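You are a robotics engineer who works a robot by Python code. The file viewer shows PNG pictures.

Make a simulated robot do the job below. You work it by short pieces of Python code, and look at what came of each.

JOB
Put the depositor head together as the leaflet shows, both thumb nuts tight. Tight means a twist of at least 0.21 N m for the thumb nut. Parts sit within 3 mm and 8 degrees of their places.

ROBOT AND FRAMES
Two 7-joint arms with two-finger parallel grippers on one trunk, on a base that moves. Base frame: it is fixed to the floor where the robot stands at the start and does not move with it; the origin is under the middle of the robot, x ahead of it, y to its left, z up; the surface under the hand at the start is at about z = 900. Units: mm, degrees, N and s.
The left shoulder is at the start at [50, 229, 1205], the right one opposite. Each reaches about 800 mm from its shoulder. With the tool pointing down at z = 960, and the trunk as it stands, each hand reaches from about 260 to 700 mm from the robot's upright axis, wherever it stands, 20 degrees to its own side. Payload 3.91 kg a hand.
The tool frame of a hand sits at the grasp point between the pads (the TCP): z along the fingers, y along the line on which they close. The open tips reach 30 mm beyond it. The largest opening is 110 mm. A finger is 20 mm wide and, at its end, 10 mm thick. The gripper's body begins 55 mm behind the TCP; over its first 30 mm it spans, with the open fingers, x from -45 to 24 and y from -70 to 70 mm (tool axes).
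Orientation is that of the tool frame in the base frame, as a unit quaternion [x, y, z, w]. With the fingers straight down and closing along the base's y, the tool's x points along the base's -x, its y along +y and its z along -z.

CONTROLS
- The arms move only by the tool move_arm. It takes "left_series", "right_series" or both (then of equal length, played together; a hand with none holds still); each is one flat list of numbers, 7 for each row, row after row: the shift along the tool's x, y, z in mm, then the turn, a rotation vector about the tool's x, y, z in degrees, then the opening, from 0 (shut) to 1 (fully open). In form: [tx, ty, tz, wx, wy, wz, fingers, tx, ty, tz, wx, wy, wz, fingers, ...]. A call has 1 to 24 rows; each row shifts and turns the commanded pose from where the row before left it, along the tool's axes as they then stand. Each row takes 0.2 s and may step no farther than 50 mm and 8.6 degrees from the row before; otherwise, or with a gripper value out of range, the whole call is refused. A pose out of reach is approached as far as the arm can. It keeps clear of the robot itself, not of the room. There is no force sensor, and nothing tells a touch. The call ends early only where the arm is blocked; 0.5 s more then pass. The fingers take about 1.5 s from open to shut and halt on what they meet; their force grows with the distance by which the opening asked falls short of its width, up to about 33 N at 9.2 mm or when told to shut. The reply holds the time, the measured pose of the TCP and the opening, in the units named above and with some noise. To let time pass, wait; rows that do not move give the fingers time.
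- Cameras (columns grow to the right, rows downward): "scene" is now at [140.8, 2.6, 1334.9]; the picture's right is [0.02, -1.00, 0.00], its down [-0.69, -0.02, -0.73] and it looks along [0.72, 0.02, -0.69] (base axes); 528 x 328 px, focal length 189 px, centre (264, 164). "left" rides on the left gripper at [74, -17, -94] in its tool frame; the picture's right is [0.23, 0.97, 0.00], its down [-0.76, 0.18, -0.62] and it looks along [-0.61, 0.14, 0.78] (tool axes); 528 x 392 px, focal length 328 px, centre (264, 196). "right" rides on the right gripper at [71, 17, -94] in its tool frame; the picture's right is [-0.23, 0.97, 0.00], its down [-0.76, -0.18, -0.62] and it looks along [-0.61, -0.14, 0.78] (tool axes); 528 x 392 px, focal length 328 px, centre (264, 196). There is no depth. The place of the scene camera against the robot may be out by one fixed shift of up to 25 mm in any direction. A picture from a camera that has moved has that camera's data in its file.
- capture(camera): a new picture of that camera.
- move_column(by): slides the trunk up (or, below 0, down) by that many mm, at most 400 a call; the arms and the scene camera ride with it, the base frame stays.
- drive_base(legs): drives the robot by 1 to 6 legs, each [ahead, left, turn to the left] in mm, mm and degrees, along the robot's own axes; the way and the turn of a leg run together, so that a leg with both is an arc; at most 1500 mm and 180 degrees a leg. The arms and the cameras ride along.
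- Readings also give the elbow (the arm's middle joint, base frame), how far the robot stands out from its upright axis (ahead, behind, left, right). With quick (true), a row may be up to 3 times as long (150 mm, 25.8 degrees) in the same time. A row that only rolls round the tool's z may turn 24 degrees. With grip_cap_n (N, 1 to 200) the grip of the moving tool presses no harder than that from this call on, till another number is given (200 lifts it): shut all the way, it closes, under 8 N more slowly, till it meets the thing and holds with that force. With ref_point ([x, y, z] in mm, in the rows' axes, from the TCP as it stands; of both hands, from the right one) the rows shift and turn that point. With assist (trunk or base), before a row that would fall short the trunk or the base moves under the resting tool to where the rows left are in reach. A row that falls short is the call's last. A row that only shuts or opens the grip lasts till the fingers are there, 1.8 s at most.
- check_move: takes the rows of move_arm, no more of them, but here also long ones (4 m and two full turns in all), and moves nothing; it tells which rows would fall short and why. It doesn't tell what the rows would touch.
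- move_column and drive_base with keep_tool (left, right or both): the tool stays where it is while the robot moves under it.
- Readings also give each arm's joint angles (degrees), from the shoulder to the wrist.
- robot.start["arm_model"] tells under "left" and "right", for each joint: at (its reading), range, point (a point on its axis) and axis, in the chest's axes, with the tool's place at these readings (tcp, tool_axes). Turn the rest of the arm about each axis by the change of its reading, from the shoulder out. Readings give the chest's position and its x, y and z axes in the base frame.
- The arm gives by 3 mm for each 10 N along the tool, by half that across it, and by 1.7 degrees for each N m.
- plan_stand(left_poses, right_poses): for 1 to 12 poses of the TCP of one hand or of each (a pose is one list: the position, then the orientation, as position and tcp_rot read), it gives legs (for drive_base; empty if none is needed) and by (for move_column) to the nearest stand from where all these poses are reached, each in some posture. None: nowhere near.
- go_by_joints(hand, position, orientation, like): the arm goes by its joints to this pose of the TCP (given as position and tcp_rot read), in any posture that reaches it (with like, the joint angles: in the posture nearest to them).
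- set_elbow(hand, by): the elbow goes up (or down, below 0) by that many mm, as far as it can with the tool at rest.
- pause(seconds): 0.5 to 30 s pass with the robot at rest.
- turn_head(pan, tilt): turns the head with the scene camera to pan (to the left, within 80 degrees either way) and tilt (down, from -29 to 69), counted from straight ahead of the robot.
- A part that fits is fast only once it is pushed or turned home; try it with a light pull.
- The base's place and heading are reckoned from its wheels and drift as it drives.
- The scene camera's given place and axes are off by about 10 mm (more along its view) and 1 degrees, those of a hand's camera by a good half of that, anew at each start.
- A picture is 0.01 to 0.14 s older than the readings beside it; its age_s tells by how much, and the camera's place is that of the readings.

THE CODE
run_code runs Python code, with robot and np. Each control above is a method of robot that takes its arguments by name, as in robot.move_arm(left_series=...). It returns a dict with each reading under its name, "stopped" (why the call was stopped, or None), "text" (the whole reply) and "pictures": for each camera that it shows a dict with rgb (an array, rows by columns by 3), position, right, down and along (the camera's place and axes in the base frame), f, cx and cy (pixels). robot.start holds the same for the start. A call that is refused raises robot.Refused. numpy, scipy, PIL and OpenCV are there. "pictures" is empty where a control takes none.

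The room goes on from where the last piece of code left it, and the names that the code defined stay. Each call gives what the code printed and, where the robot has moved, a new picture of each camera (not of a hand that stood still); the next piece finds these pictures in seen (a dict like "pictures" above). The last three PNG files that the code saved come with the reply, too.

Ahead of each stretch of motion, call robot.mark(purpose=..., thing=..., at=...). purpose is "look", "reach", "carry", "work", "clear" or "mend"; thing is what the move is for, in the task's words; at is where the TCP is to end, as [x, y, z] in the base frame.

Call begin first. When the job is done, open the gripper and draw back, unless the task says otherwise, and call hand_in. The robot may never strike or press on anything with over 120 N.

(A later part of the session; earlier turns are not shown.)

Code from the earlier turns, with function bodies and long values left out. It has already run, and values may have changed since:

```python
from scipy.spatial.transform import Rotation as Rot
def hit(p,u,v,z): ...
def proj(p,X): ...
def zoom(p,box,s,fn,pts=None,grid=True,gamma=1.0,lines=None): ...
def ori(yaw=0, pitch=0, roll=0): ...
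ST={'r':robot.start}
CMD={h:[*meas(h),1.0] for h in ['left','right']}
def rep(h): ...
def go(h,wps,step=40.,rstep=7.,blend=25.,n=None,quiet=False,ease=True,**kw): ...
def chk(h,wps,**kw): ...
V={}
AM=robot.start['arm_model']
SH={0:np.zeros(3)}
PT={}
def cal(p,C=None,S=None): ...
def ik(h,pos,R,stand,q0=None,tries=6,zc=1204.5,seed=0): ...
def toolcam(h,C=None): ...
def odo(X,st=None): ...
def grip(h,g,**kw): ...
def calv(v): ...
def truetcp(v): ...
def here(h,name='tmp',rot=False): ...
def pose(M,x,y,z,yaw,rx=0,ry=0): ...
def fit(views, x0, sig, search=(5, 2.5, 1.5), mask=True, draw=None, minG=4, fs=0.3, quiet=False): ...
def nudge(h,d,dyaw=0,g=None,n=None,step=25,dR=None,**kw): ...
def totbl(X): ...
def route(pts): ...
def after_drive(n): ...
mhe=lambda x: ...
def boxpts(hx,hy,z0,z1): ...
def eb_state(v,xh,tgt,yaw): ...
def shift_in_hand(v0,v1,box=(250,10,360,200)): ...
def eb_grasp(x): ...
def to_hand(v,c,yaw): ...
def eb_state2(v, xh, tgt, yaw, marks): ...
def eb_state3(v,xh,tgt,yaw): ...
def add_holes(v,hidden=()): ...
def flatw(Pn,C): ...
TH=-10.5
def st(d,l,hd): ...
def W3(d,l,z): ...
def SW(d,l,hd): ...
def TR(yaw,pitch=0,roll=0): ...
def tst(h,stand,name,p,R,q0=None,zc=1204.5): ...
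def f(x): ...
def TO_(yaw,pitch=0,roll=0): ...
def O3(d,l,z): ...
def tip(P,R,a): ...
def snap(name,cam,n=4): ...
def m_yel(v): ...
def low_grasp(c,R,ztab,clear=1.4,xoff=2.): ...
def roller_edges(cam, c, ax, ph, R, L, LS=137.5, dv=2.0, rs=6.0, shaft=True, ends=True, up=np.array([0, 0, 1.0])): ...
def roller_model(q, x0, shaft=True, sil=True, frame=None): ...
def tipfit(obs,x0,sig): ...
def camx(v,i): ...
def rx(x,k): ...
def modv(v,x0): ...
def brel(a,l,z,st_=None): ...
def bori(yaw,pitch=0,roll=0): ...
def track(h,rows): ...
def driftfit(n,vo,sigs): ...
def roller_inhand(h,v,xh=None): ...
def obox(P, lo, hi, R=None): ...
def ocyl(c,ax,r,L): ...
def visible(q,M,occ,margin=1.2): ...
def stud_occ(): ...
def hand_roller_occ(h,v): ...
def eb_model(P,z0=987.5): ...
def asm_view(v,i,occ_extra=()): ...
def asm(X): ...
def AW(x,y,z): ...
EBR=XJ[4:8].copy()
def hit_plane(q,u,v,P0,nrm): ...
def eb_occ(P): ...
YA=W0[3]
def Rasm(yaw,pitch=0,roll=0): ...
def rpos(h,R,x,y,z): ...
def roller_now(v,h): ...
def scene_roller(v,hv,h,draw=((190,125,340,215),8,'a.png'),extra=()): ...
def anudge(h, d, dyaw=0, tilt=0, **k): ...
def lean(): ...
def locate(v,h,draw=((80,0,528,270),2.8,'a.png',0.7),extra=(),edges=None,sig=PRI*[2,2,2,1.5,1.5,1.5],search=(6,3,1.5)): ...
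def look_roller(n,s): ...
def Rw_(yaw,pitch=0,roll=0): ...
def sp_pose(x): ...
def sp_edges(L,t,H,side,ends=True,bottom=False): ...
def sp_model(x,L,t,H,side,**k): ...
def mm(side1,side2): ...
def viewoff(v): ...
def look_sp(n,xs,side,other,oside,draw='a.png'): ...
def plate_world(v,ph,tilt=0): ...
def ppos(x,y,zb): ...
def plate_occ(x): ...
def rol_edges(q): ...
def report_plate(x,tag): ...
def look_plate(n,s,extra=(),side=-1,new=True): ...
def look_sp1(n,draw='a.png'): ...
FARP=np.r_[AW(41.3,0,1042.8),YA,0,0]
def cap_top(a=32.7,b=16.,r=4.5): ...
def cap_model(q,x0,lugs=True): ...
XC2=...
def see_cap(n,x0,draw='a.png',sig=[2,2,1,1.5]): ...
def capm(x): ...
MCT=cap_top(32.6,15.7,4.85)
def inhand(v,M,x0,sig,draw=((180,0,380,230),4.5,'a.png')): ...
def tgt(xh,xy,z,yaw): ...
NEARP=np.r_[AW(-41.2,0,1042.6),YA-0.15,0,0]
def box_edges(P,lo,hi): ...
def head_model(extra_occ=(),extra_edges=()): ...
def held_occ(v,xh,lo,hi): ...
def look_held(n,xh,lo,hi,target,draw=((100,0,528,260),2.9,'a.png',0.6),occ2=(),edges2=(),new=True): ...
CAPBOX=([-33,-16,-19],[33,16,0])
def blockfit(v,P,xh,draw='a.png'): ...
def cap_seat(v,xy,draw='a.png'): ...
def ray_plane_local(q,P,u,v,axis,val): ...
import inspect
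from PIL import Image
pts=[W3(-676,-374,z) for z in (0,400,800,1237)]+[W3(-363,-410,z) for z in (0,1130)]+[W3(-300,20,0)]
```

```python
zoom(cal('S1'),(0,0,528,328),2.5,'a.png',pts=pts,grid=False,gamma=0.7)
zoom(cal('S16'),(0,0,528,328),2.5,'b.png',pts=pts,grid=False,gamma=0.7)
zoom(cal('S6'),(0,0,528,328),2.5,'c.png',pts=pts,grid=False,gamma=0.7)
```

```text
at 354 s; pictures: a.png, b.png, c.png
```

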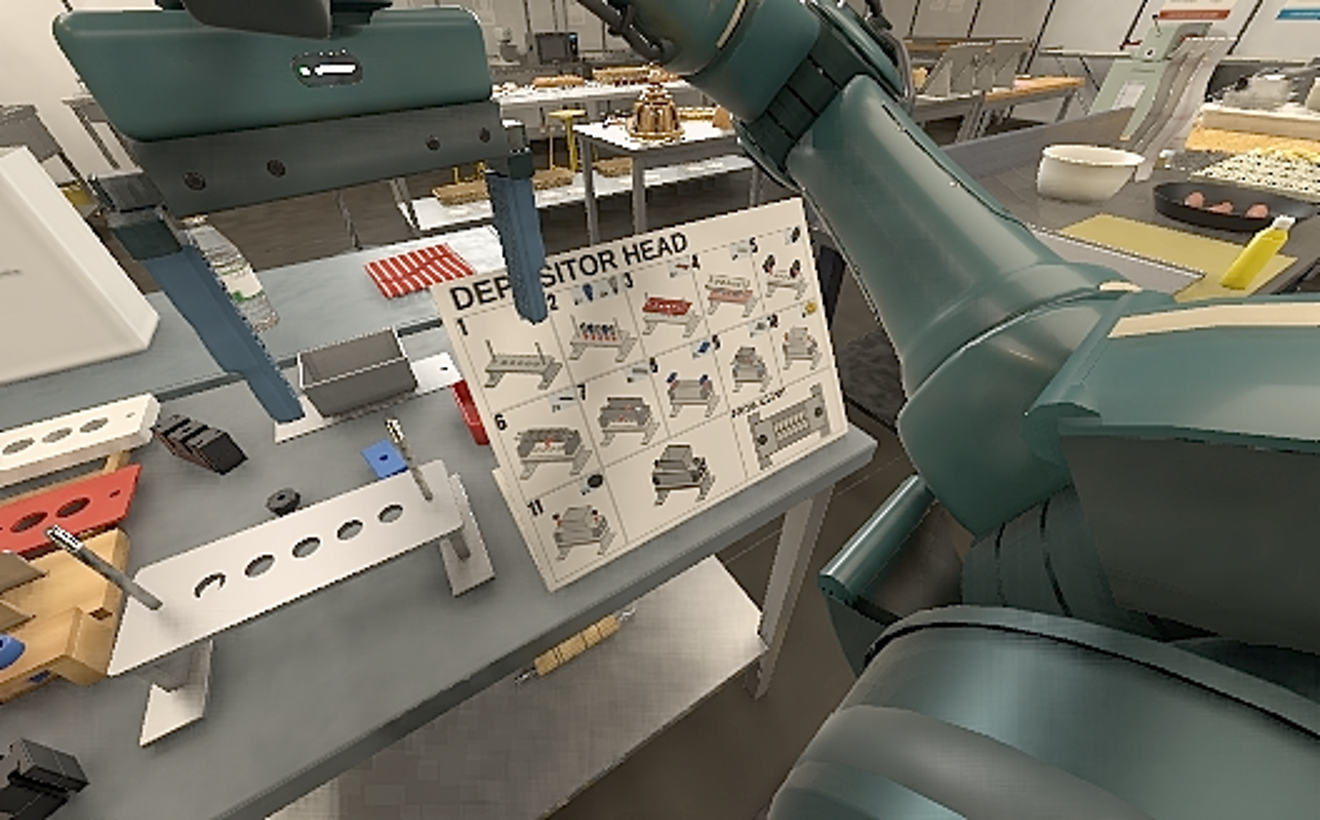

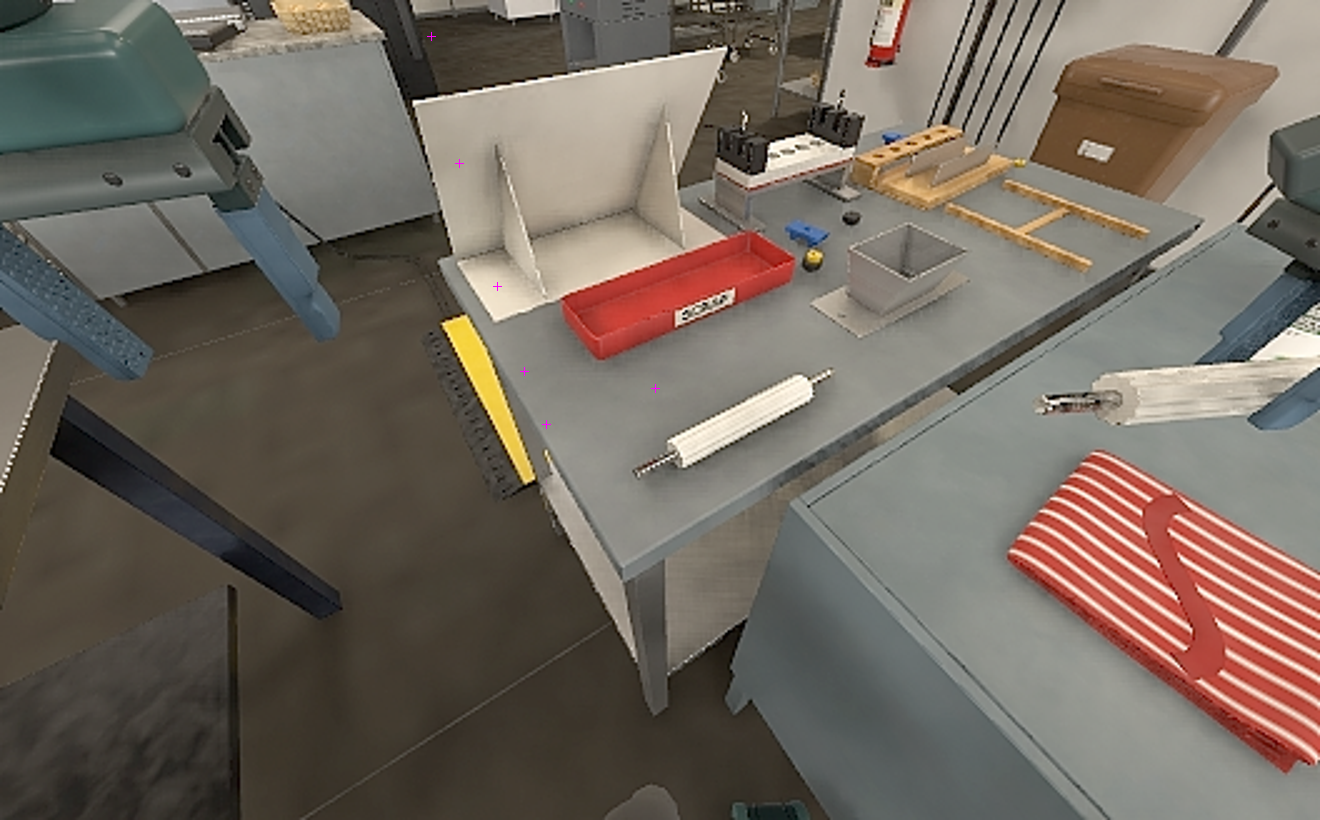

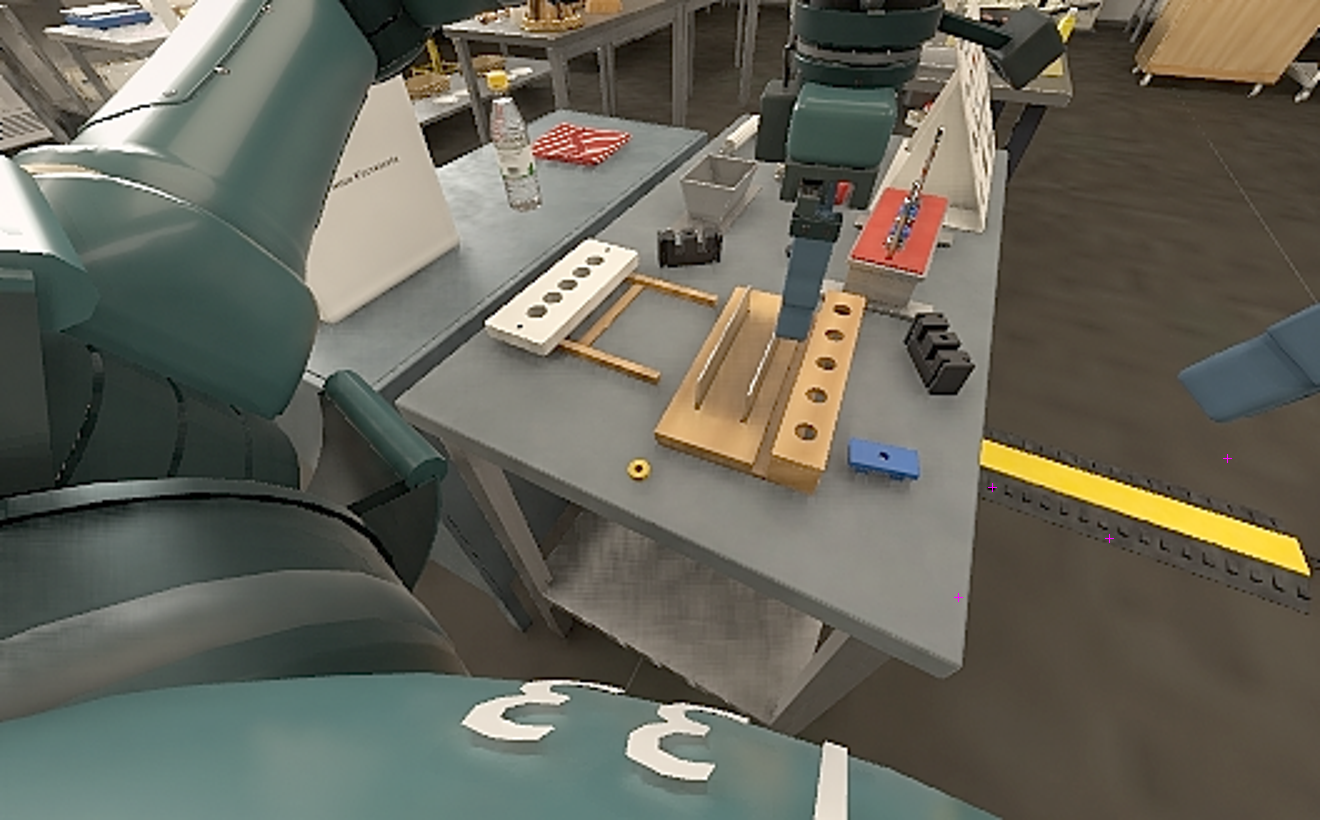

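```python
qL=np.array(ST['r']['left_joint angles'])
print(AM['left']['range'])
for stand in [(-307,68,-0.5),(-300,20,-20),(-300,20,-30)]:
    print(stand)
    tst('left',stand,'cap2',[639.4,-94.6,941],ori(2.86))
    tst('left',stand,'cap2 hi',[639.4,-94.6,1110],ori(2.86))
    tst('left',stand,'cap2 pl',AW(0,-107.5,1066),ori(YA))
    tst('left',stand,'cap2 pl hi',AW(0,-107.5,1120),ori(YA))
chk('left',[(CMD['left'][0]+[0,0,55],None,None),(odo([639.4,-94.6,1120]),Rw_(2.86),None),(odo([639.4,-94.6,941]),Rw_(2.86),None)])
```

```text
[[-66.0, 170.0], [-23.0, 147.0], [-147.0, 147.0], [2.0, 144.0], [-164.0, 164.0], [-115.0, 115.0], [-172.0, 172.0]]
(-307, 68, -0.5)
left  cap2       e=  26.6 [82, -23, -90, 14, -95, 79, -128] elbow [19.0, 155.0] 1167
left  cap2 hi    e=  28.5 [100, -23, -90, 14, -84, 92, -129] elbow [17.0, 155.0] 1253
left  cap2 pl    e=   0.0 [102, -13, -97, 58, -75, 88, -110] elbow [36.0, 203.0] 1263
left  cap2 pl hi e=   0.0 [109, -14, -97, 55, -69, 91, -112] elbow [25.0, 198.0] 1297
(-300, 20, -20)
left  cap2       e=   0.0 [86, 23, -98, 64, -89, 80, -106] elbow [135.0, 215.0] 1183
left  cap2 hi    e=   0.0 [107, 22, -104, 63, -73, 91, -108] elbow [125.0, 213.0] 1287
left  cap2 pl    e=   0.0 [107, 24, -102, 95, -75, 83, -92] elbow [125.0, 224.0] 1285
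left  cap2 pl hi e=   0.0 [114, 23, -102, 93, -69, 87, -94] elbow [114.0, 224.0] 1318
(-300, 20, -30)
left  cap2       e=   0.0 [86, 41, -97, 78, -91, 80, -99] elbow [165.0, 231.0] 1185
left  cap2 hi    e=   0.0 [110, 39, -104, 77, -75, 92, -101] elbow [155.0, 231.0] 1285
left  cap2 pl    e=   0.0 [108, 39, -102, 106, -77, 85, -86] elbow [158.0, 226.0] 1277
left  cap2 pl hi e=   0.0 [115, 38, -103, 103, -70, 89, -88] elbow [148.0, 227.0] 1311
left hand would fall short: row 7, 8 (row 7: joint 2 at its end (1 is at the shoulder); short by 17.0 mm and 1.0 degrees; no clear posture reaches the last pose from here; it does with the base 100.0 mm ahead and 0.0 to the left; it does with the tool turned by [-21.0, -21.0, 0.0] degrees about the base axes; with assist the robot looks for a place from which the rows are in reach)
at 354 s; pictures: scene
```

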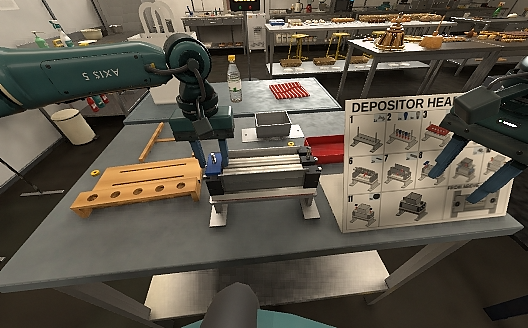

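```python
def iks(stand,items,q0):
    out=[]
    for nm,p,R in items:
        e,q,el=ik('left',p,R,SW(*stand),q0,tries=2); q0=q
        out.append(f'{nm}:e{e:.0f} {np.round(q).astype(int).tolist()}')
    print(stand,' '.join(out))
items=[('pick',W3(479,-37,981),TR(90)),('up',W3(450,-20,1090),TR(90)),('mid',W3(330,10,1200),TR(90)),('hi',AW(0,0,1175),ori(YA+90)),('pl',AW(0,0,1125),ori(YA+90))]
for stand in [(-299,20,-48),(-299,20,-50),(-299,-10,-44),(-299,-10,-47),(-299,-10,-50),(-299,-35,-42),(-299,-35,-45),(-299,50,-53)]:
    iks(stand,items,[87,55,-92,38,-88,86,-55])
print(robot.plan_stand(left_poses=[[*odo(p),*(Rot.from_euler('z',-SH[10][2],degrees=True)*R).as_quat()] for nm,p,R in items])['text'])
```

```text
(-299, 20, -48) pick:e0 [87, 45, -91, 29, -88, 86, -59] up:e0 [103, 56, -99, 49, -86, 96, -49] mid:e0 [128, 69, -106, 84, -79, 111, -27] hi:e0 [119, 83, -85, 126, -66, 114, 6] pl:e0 [100, 87, -75, 131, -73, 108, 4]
(-299, 20, -50) pick:e0 [87, 50, -92, 34, -88, 86, -56] up:e0 [104, 59, -99, 52, -86, 97, -48] mid:e0 [128, 73, -104, 85, -80, 113, -27] hi:e0 [133, 86, -99, 127, -65, 115, 6] pl:e0 [38, 92, -13, 132, -72, 107, 3]
(-299, -10, -44) pick:e0 [87, 41, -91, 24, -88, 86, -62] up:e0 [102, 52, -97, 46, -86, 97, -52] mid:e0 [128, 67, -107, 83, -78, 110, -31] hi:e0 [119, 83, -86, 126, -66, 114, 1] pl:e0 [101, 87, -77, 130, -73, 108, 0]
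(-299, -10, -47) pick:e0 [87, 49, -92, 33, -88, 86, -59] up:e0 [104, 58, -99, 51, -86, 97, -51] mid:e0 [128, 72, -105, 85, -80, 113, -30] hi:e0 [152, 87, -117, 127, -65, 115, 1] pl:e0 [68, 93, -43, 132, -72, 108, -1]
(-299, -10, -50) pick:e0 [87, 56, -92, 40, -88, 86, -56] up:e0 [105, 64, -99, 55, -87, 97, -49] mid:e0 [133, 77, -107, 87, -81, 115, -29] hi:e0 [39, 106, -10, 129, -61, 104, -5] pl:e0 [33, 120, -21, 134, -62, 84, -12]
(-299, -35, -42) pick:e0 [87, 41, -91, 24, -88, 86, -64] up:e0 [103, 52, -100, 46, -84, 96, -54] mid:e0 [128, 67, -107, 83, -78, 110, -33] hi:e0 [121, 84, -87, 126, -66, 115, -2] pl:e0 [92, 89, -67, 131, -73, 109, -4]
(-299, -35, -45) pick:e0 [87, 49, -92, 33, -88, 86, -61] up:e0 [104, 58, -99, 51, -86, 96, -52] mid:e0 [128, 73, -104, 85, -80, 113, -32] hi:e0 [28, 110, -2, 127, -59, 99, -11] pl:e0 [26, 119, -15, 132, -62, 83, -16]
(-299, 50, -53) pick:e0 [87, 51, -92, 34, -88, 86, -55] up:e0 [105, 60, -101, 52, -86, 96, -46] mid:e0 [128, 73, -104, 85, -81, 113, -24] hi:e0 [123, 85, -88, 127, -66, 115, 10] pl:e0 [89, 89, -63, 132, -73, 109, 8]
legs: [[0.0, -75.0, 0.0], [0.0, 0.0, -60.0]]
by: 0.0
at 354 s; pictures: scene
```

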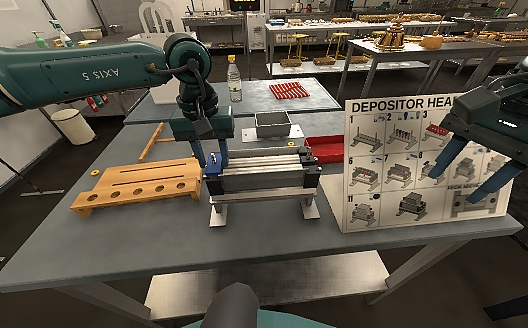

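```python
p0=CMD['left'][0].copy()
tgt1=O3(262,12,1122)
robot.mark(purpose='clear',thing='left blue cap',at=[float(v) for v in tgt1])
go('left',[(p0+[0,0,52],None,None),(tgt1,Rw_(2.86),0.42)],step=35,blend=14)
robot.mark(purpose='reach',thing='second blue cap',at=[float(v) for v in odo([639.4,-94.6,941])])
L=route([st(-302,20,-48.5)]); print(L)
r=robot.drive_base(legs=L,keep_tool='left'); print(r['text']); ST['r']=r
r=robot.turn_head(pan=47,tilt=44); ST['r']=r
after_drive(11)
rep('left')
```

```text
left at [ 598.2   -5.2 1121.1] err [-0.1 -0.2 -0.9] rot err [ 0.1 -0.1  0.3] gap 45.7 J [102.4, -13.5, -93.1, 29.2, -79.0, 97.6, -123.1] elb [421.3, 234.3, 1267.1] t 356.1
[[24.495830783309156, -42.39955389911494, -48.01125066398047]]
time: 363.4
left_position: [596.3, -13.1, 1120.0]
left_tcp_rot: [0.013, 1.0, -0.002, 0.001]
left_finger_gap: 45.7
left_joint angles: [111.8, 81.0, -94.2, 106.9, -81.5, 105.3, -91.1]
left_elbow: [576.1, 274.7, 1228.3]
right_position: [-98.5, -269.3, 1127.8]
right_tcp_rot: [0.919, 0.394, -0.001, 0.001]
right_finger_gap: 44.0
right_joint angles: [120.6, 81.3, -96.4, 131.1, -70.5, 104.8, -57.7]
right_elbow: [-372.7, -196.1, 1236.5]
trunk travel left (down, up): [-424.0, 79.0]
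robot x, y, heading: [53.0, 141.5, -63.4]
stands out: [441.0, 295.0, 592.0, 595.0]
chest position: [51.5, 140.9, 1204.0]
chest axes: [[0.447, -0.8946, 0.0001], [0.8946, 0.447, -0.0001], [0.0, 0.0001, 1.0]]
head pan, tilt: [-4.9, 42.1]
left at [ 596.1  -13.5 1120. ] err [0. 0. 0.] rot err [0. 0. 0.] gap 45.7 J [111.8, 80.9, -94.2, 106.9, -81.5, 105.3, -91.0] elb [576.1, 274.7, 1228.3] t 365.0
at 365 s; pictures: scene, right, left
```

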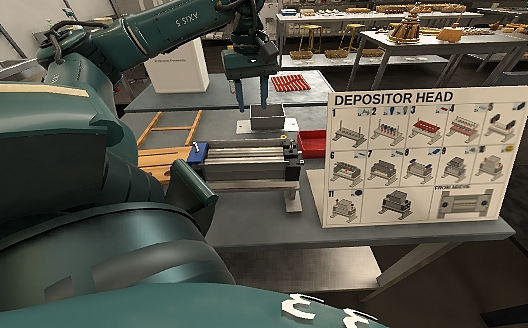

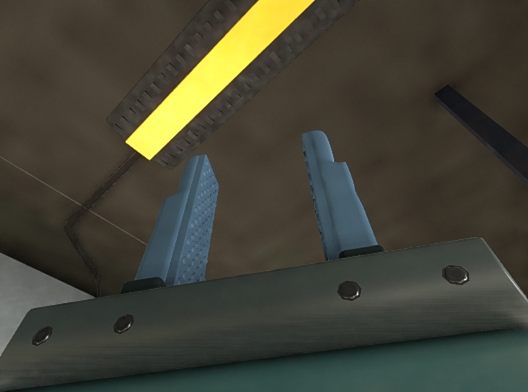

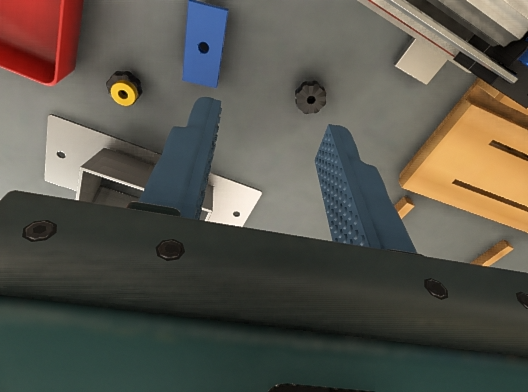

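```python
here('left','L109',rot=True); snap('L109','left',6); snap('S45','scene',6)
q=cal('L109'); zoom(q,(30,0,350,240),4,'a.png',pts=[PT['cap2'],PT['nut1'],PT['yelR']])
for k in ['cap2','nut1','yelR']: print(k,proj(q,PT[k]).round(1))
q=cal('S45'); ks=['leafTL','leafBL','leafTR','leafBR','sRtop','sLtop']
zoom(q,(180,80,360,240),7,'b.png',pts=[PT[k] for k in ks])
zoom(q,(400,80,528,240),7,'c.png',pts=[PT[k] for k in ks])
for k in ks: print(k,proj(q,PT[k]).round(1))
print(V['S45']['position'],V['S45']['along'])
```

```text
cap2 [213.7  53.1]
nut1 [320.5 102.8]
yelR [133.6 100.1]
leafTL [326.4  92.6]
leafBL [321.3 227.5]
leafTR [532.   85.2]
leafBR [492.8 217.1]
sRtop [290.6 140.6]
sLtop [193.2 143.9]
[ 170.3   82.7 1332.9] [ 0.7 -0.2 -0.7]
at 365 s; pictures: a.png, b.png, c.png
```

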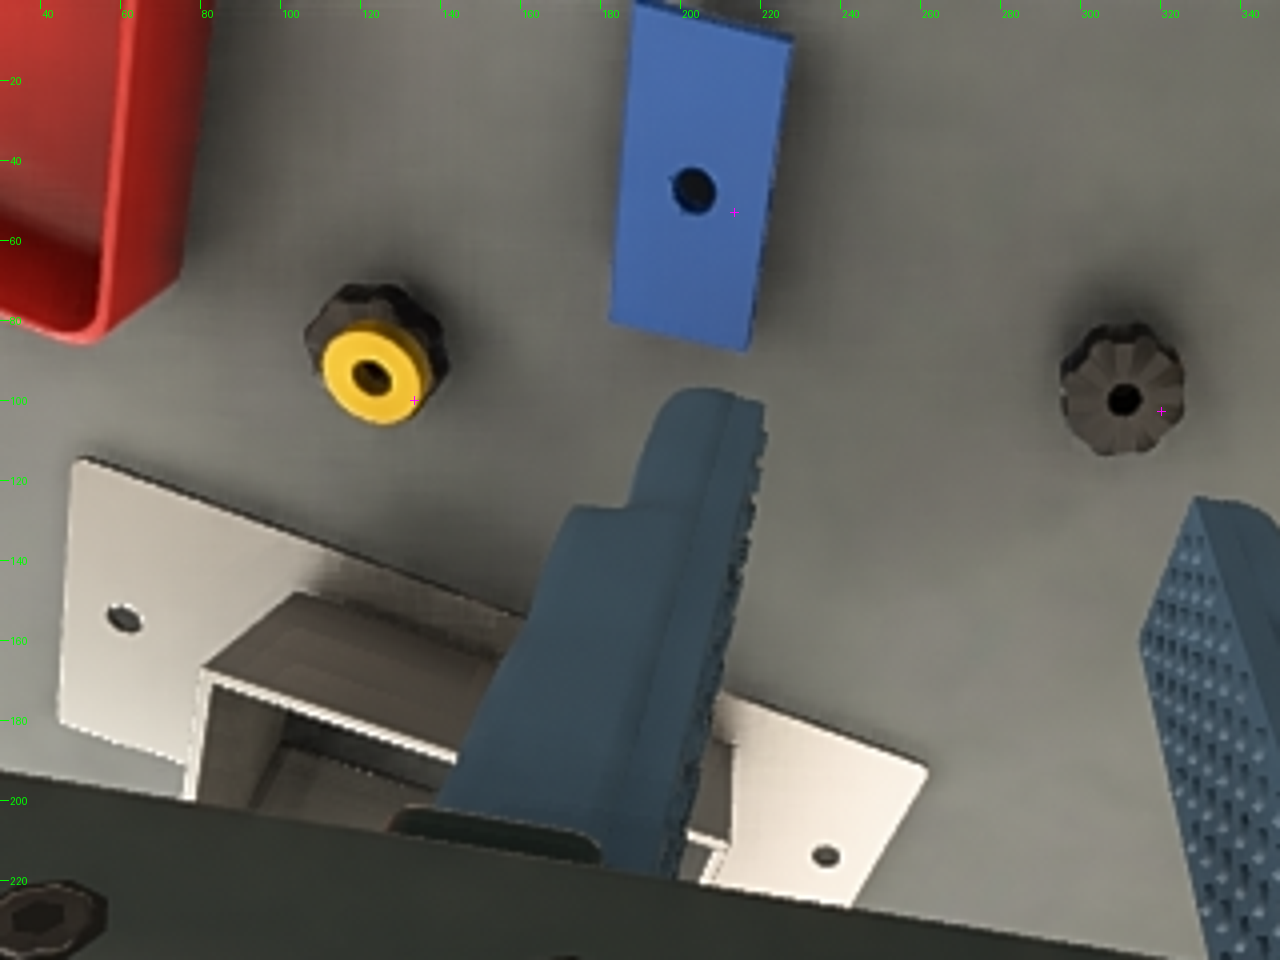

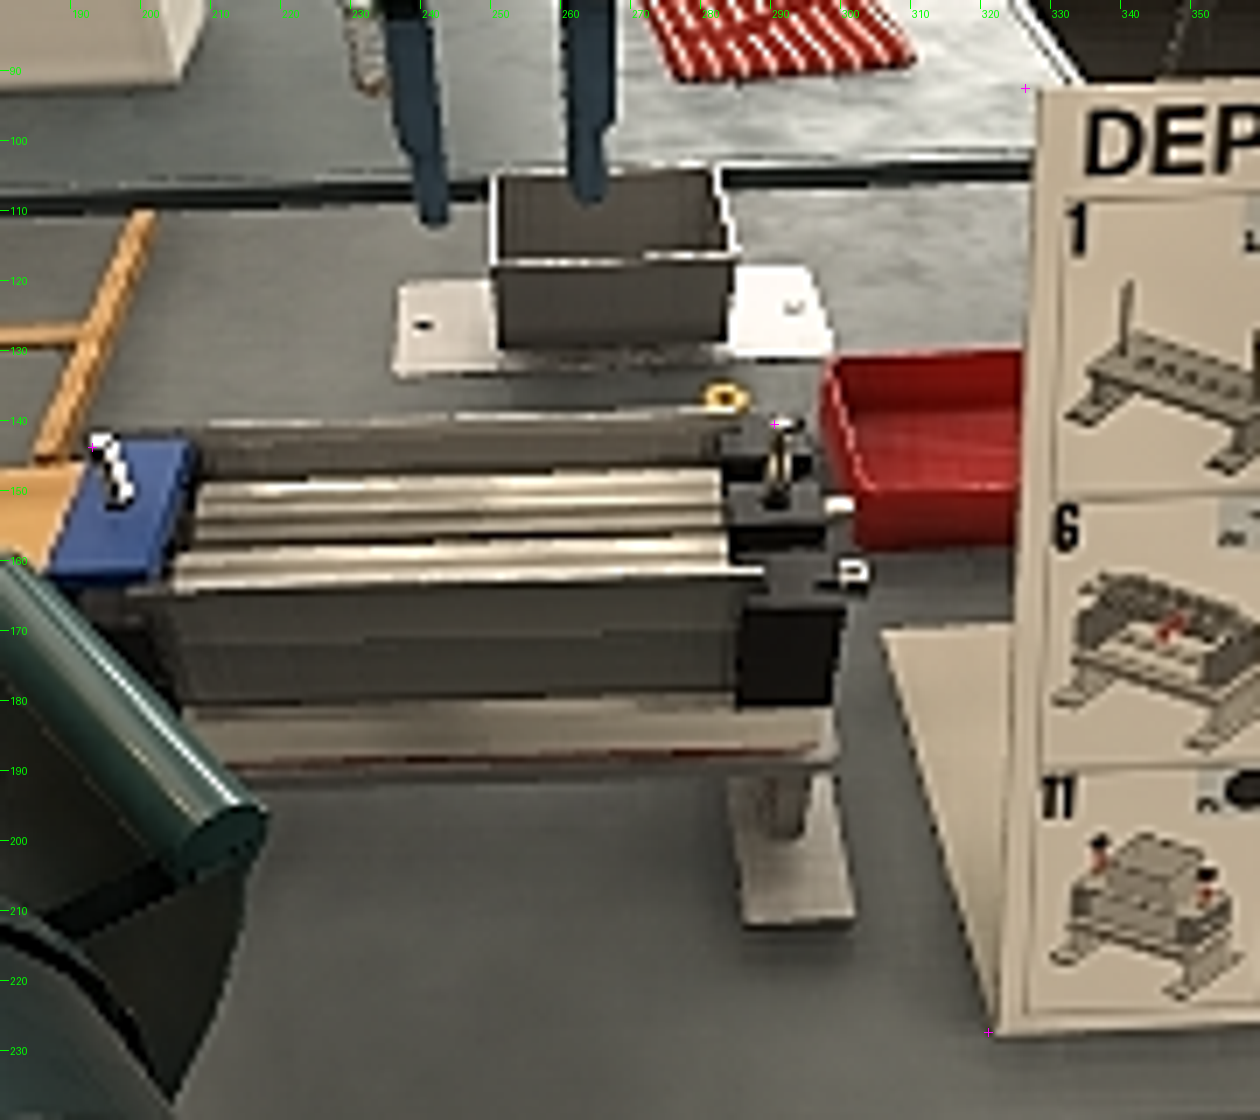

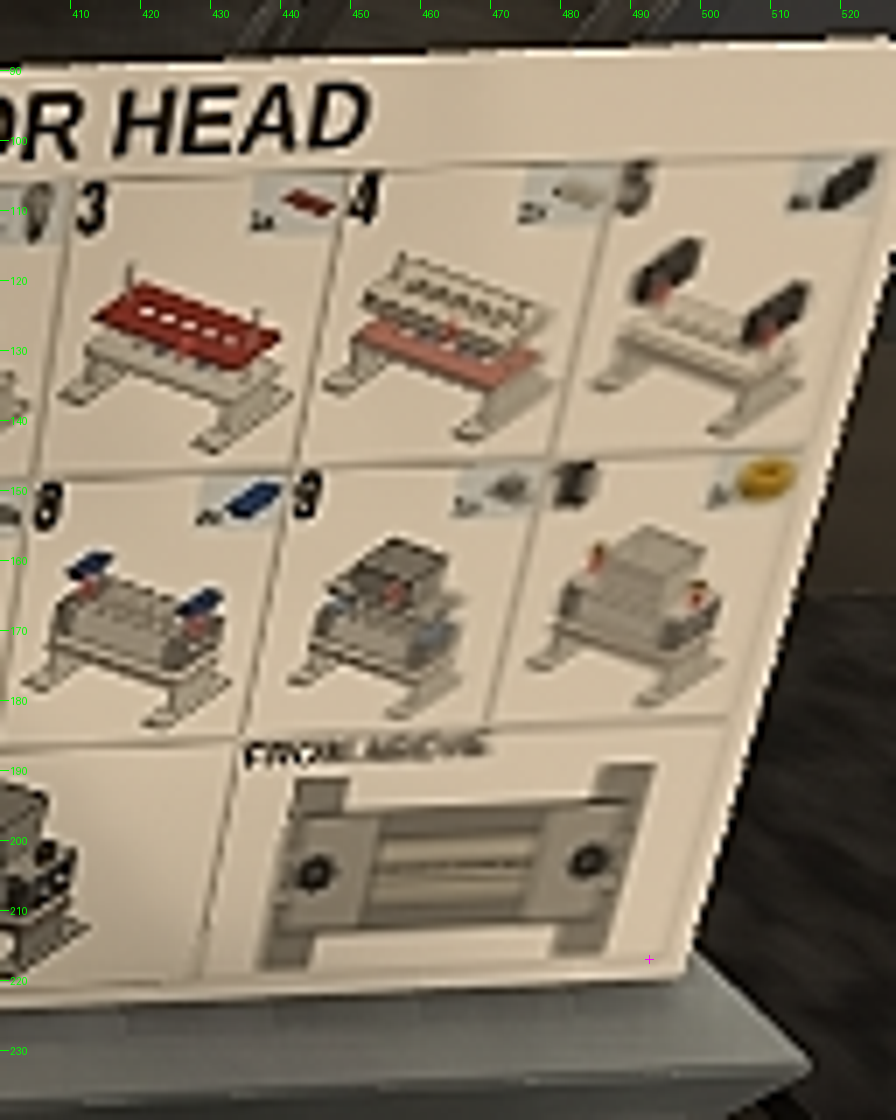

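```python
PT['cap2']=np.array(XC2[:3])
driftfit(11,{'L109':{'cap2':(203.5,47.5),'nut1':(311,100),'yelR':(123.2,94.2)},'S45':{'leafTL':(328.1,92.6),'leafBL':(322.1,228.1),'leafBR':(498,219.1),'sRtop':(291.9,140.6),'sLtop':(194.7,143)}},(0.5,0.6))
q=calv('L109')
hr=hit(q,30+125/4,619/4,902.5); hl=hit(q,30+826/4,856/4,902.5)
print('holes',hr,hl,np.linalg.norm(hr-hl),totbl(hr),totbl(hl))
for uv in [(77,459),(60,720),(928,772)]:
    X=hit(q,30+uv[0]/4,uv[1]/4,902.5); print(X.round(1),totbl(X))
x=fit([(q,lambda x:pose(MCT,*x))],XC2[:4],[3,3,0.5,2],search=(7,3,1.5),draw={0:((150,0,300,120),6,'a.png')})
```

```text
[ 17.84 -36.99   4.71   0.12   0.24  -0.21  -0.01   0.01   0.01   2.21   0.47   0.65   0.02   0.05   0.35] 
res [-0.7  0.2  1.5  0.7 -0.4 -0.5  0.2  0.5 -0.4 -0.2  0.1  0.2  0.4 -0.3  0.5 -0.2 -0.6  0.6  0.2 -0.2  0.2  0.3  1.1  0.2  0.3  0.1  0.2  1.2]
stand [-303.2   18.4] -48.185428158500315
holes [ 803.7 -231.5  902.5] [836.3 -19.4 902.5] 214.60892121541448 [ 482.1 -139.1] [475.5  75.4]
[ 755.  -239.   902.5] [ 435.5 -155.3]
[ 847.4 -253.7  902.5] [ 529. -153.]
[792.9   2.9 902.5] [428.8  89.4]
fit [639.32 -94.22 919.04   3.09] +- [0.15 0.08 0.44 0.21] [(79, 0.2)]
at 365 s; pictures: a.png
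```

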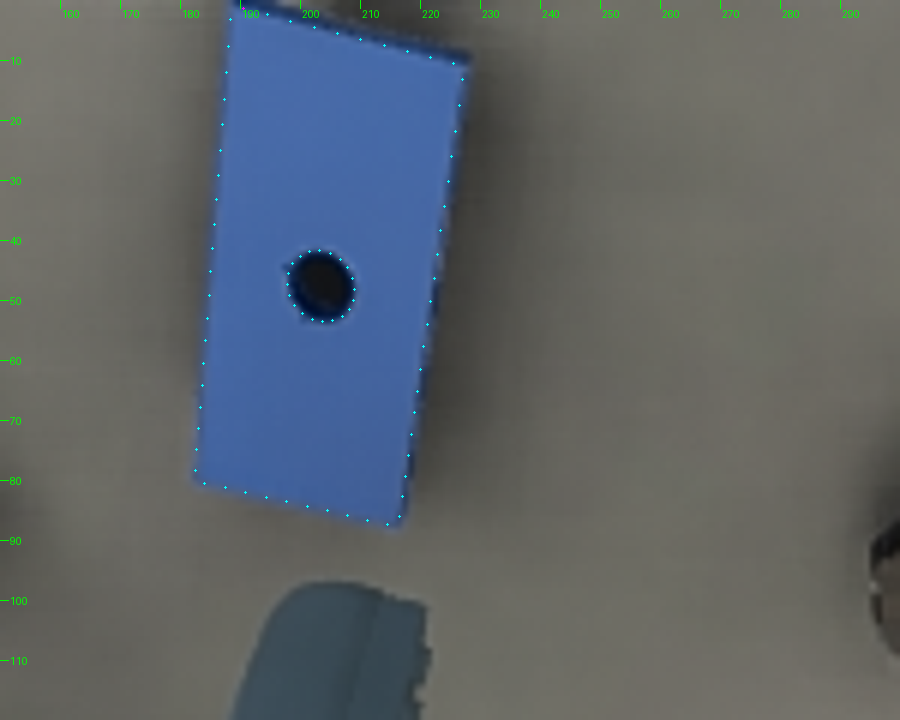

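```python
XC2=np.array([639.32,-94.22,918.6,3.0])
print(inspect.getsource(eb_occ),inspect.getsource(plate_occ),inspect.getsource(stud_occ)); print(EBR,FARP,NEARP,asm(XC2[:3]))
# camera housing seen in the scene pictures: draw a guessed box
def cambox(p,R,h='left',w=18,d0=0,d1=30,hh=18):
    t=toolcam(h); c=t['position']; P=[c+a*w*t['right']+b*hh*t['down']-d*t['along'] for d in(d0,d1) for a,b in((-1,-1),(1,-1),(1,1),(-1,1))]
    P=p+R.apply(P); return P,[[*P[:4],P[0]],[*P[4:],P[4]]]+[[P[i],P[i+4]] for i in range(4)]
print(cambox(np.zeros(3),Rot.identity())[0].round(0))
p,R=truetcp('L109'); P,L=cambox(p,R); zoom(calv('S45'),(210,20,300,110),10,'a.png',lines=L,gamma=0.6)
```

```text
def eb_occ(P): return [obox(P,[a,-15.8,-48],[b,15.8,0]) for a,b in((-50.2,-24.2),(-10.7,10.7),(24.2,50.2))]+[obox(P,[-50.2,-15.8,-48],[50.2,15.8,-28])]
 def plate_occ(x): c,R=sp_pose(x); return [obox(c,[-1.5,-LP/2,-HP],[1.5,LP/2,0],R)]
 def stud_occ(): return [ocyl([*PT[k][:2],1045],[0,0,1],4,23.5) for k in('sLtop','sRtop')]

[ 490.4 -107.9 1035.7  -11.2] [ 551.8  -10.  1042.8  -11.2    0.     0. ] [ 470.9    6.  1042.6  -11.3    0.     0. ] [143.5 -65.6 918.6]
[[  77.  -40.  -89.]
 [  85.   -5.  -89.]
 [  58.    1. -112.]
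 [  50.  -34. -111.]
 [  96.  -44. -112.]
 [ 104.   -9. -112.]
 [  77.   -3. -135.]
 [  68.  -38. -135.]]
at 365 s; pictures: a.png
```

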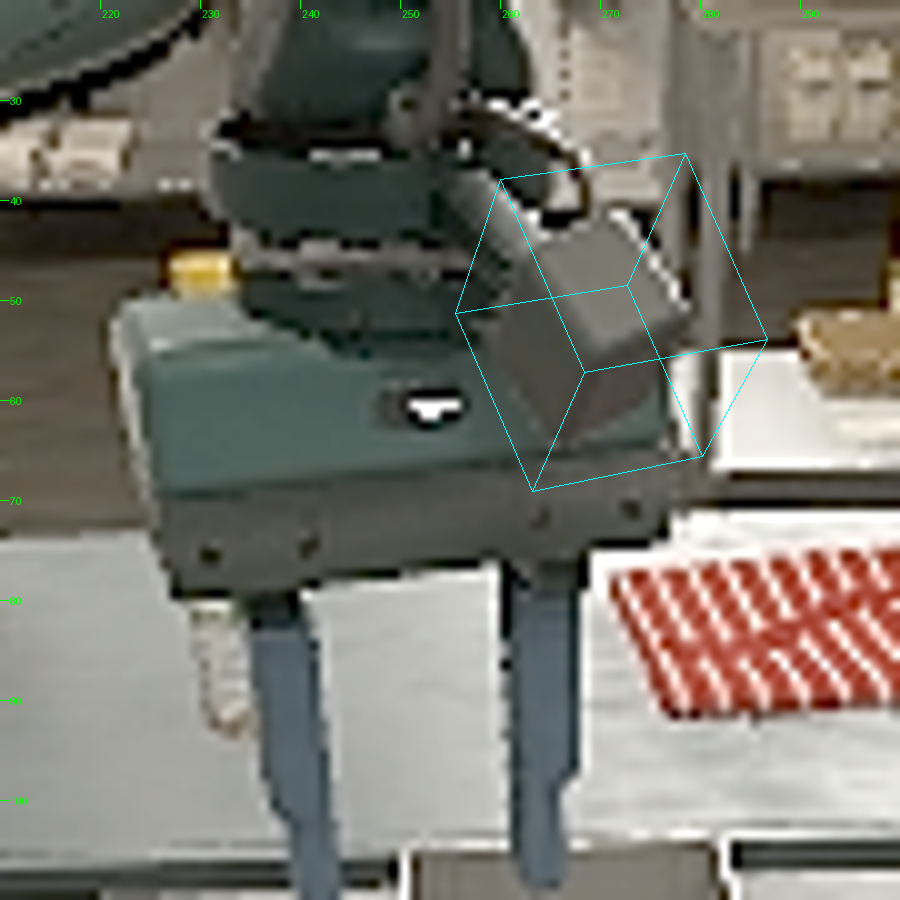

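```python
R=Rw_(3.0); g=odo([639.32+1.5,-94.15,941.6])
go('left',[(g+[4,0,110],R,0.42),(g+[0,0,35],R,0.42),(g+[0,0,2],R,0.42)],step=32,blend=25)
x=see_cap('L110',XC2); print(lean())
snap('S46','scene',4); zoom(cal('S46'),(200,60,340,200),7,'b.png',gamma=0.7)
```

```text
left at [617.7 -65.2 943.4] err [-0.8  0.9 -0.2] rot err [-0.2 -0.1  0.2] gap 45.7 J [90.1, 72.3, -103.2, 96.7, -91.5, 76.8, -93.5] elb [585.8, 226.0, 1200.5] t 367.2
fit [638.35 -94.12 919.37   3.22] +- [0.09 0.05 0.17 0.13] [(79, 0.27)]
cap in tool [ 1.5 -0.5 23.8] yaw off -0.02
([0.0, 0.0], 1204.8)
at 367 s; pictures: scene, left, a.png, b.png
```

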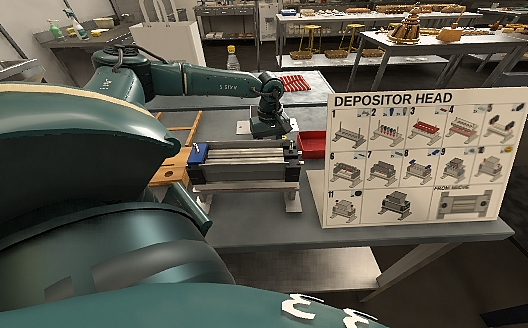

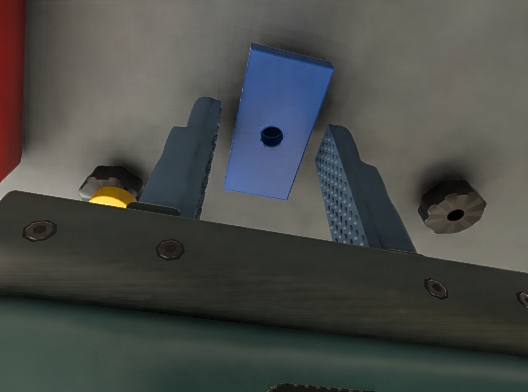

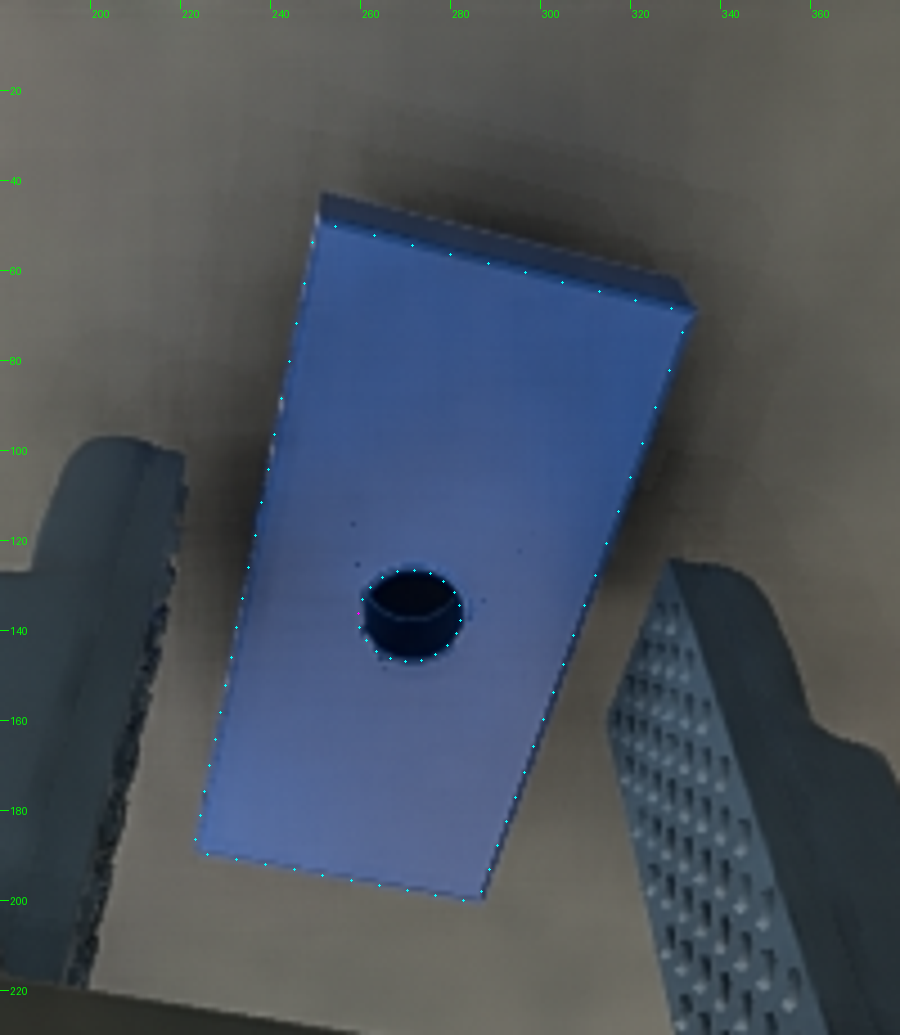

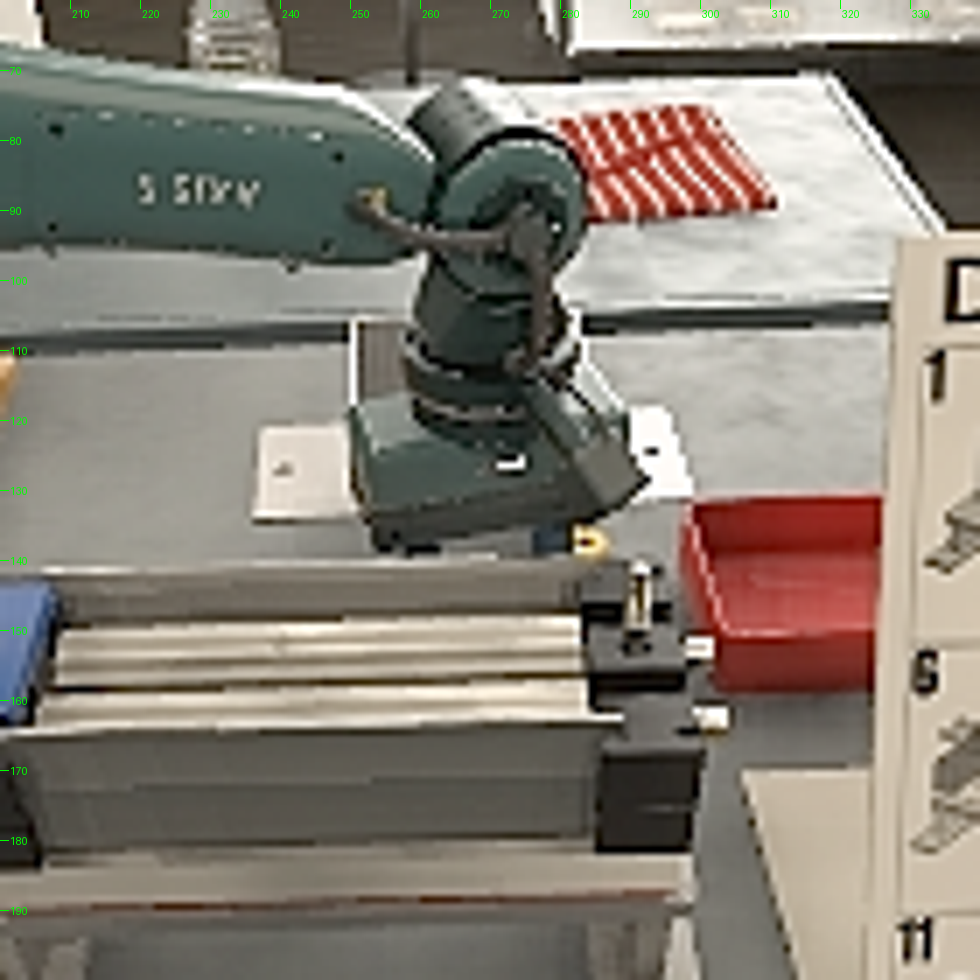

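```python
nudge('left',[0.3,-0.3,-1.5],n=1)
grip('left',0)
here('left','L111',rot=True); snap('L111','left',4)
xh=inhand('L111',MCT,[-1.5,-0.5,-22.5,0,0,0],[2,2,2,2,1,1]); print(xh)
```

```text
gap 30.9 t 368.4
fit [ -1.55  -0.3  -23.33  -0.09  -0.86   0.33] +- [0.21 0.1  0.44 0.17 0.73 0.39] [(55, 0.21)]
[ -1.6  -0.3 -23.3  -0.1  -0.9   0.3]
at 368 s; pictures: scene, left, a.png
```

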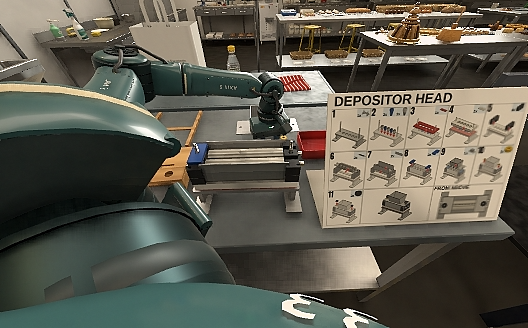

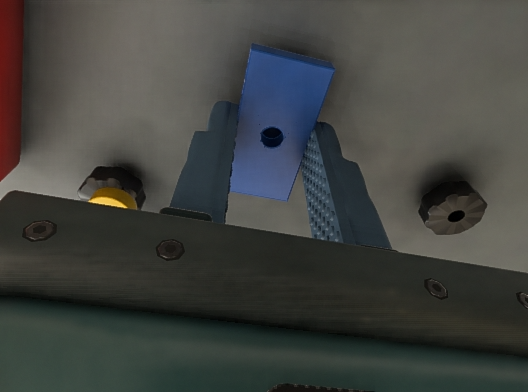

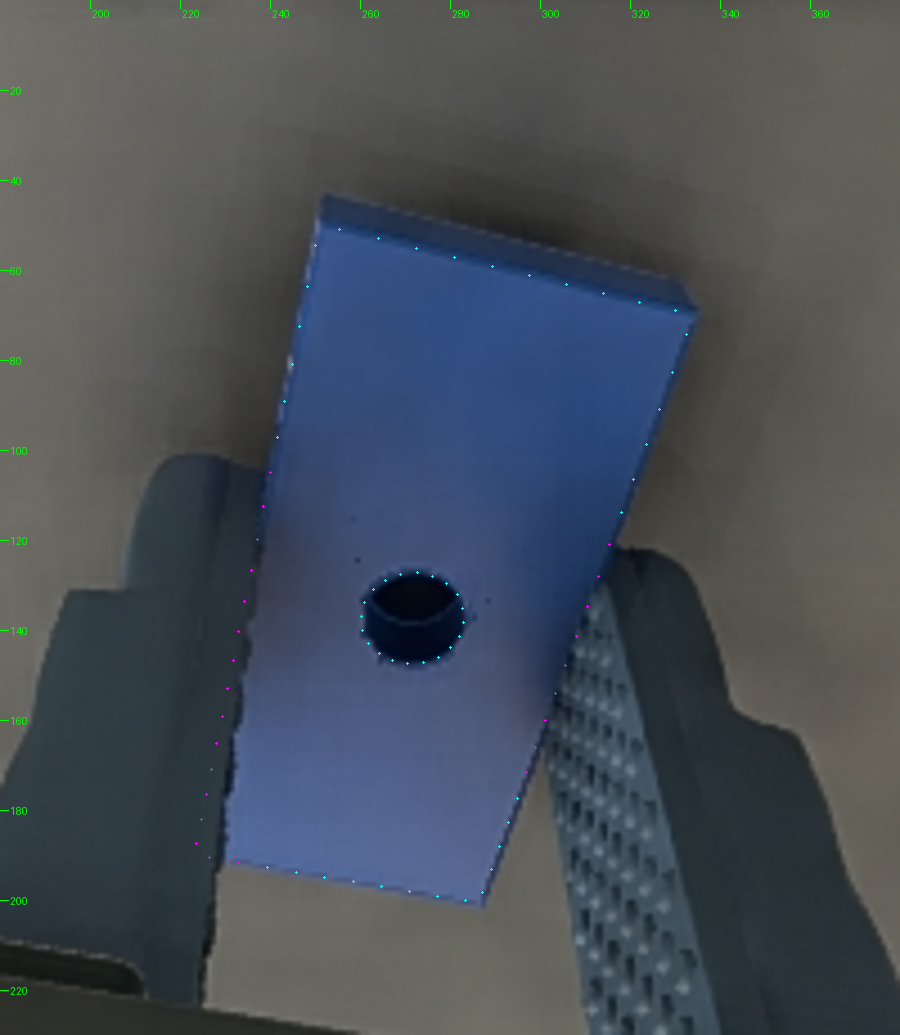

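```python
xh[4]=-0.2; xh[5]=0.2
SR=np.array([0.0,-107.6])
p,R=tgt(xh,SR,1087.5,YA)
robot.mark(purpose='carry',thing='second blue cap',at=[float(v) for v in tgt(xh,SR,1043.5,YA)[0]])
p0=CMD['left'][0].copy()
go('left',[(p0+[2,0,150],None,0),(tgt(xh,[45,-98],1104,YA)[0],R,0),(p+[0,0,14],R,0),(p,R,0)],step=32,blend=22)
a,e=look_held('L112',xh,*CAPBOX,SR,draw=((60,0,528,260),2.7,'a.png',0.6))
snap('S47','scene',4); zoom(cal('S47'),(220,50,360,190),7,'b.png',gamma=0.7)
```

```text
left at [ 470.6  -65.9 1112. ] err [1.7 1.4 1.2] rot err [-0.   0.3 -0.4] gap 30.9 J [109.8, 67.3, -93.5, 119.7, -75.9, 99.0, -79.4] elb [583.7, 207.5, 1251.0] t 371.3
fit [ 0.44  1.56  0.38 -0.04 -0.11  0.08] +- [0.27 0.47 0.59 0.08 0.07 0.07] [(76, 0.19)]
held asm [   2.4 -105.8 1089.4] off [2.4 1.8] yaw -0.51 tilt [ 0.2 -0.1] ([0.1, 0.0], 1203.5)
at 371 s; pictures: scene, left, a.png, b.png
```

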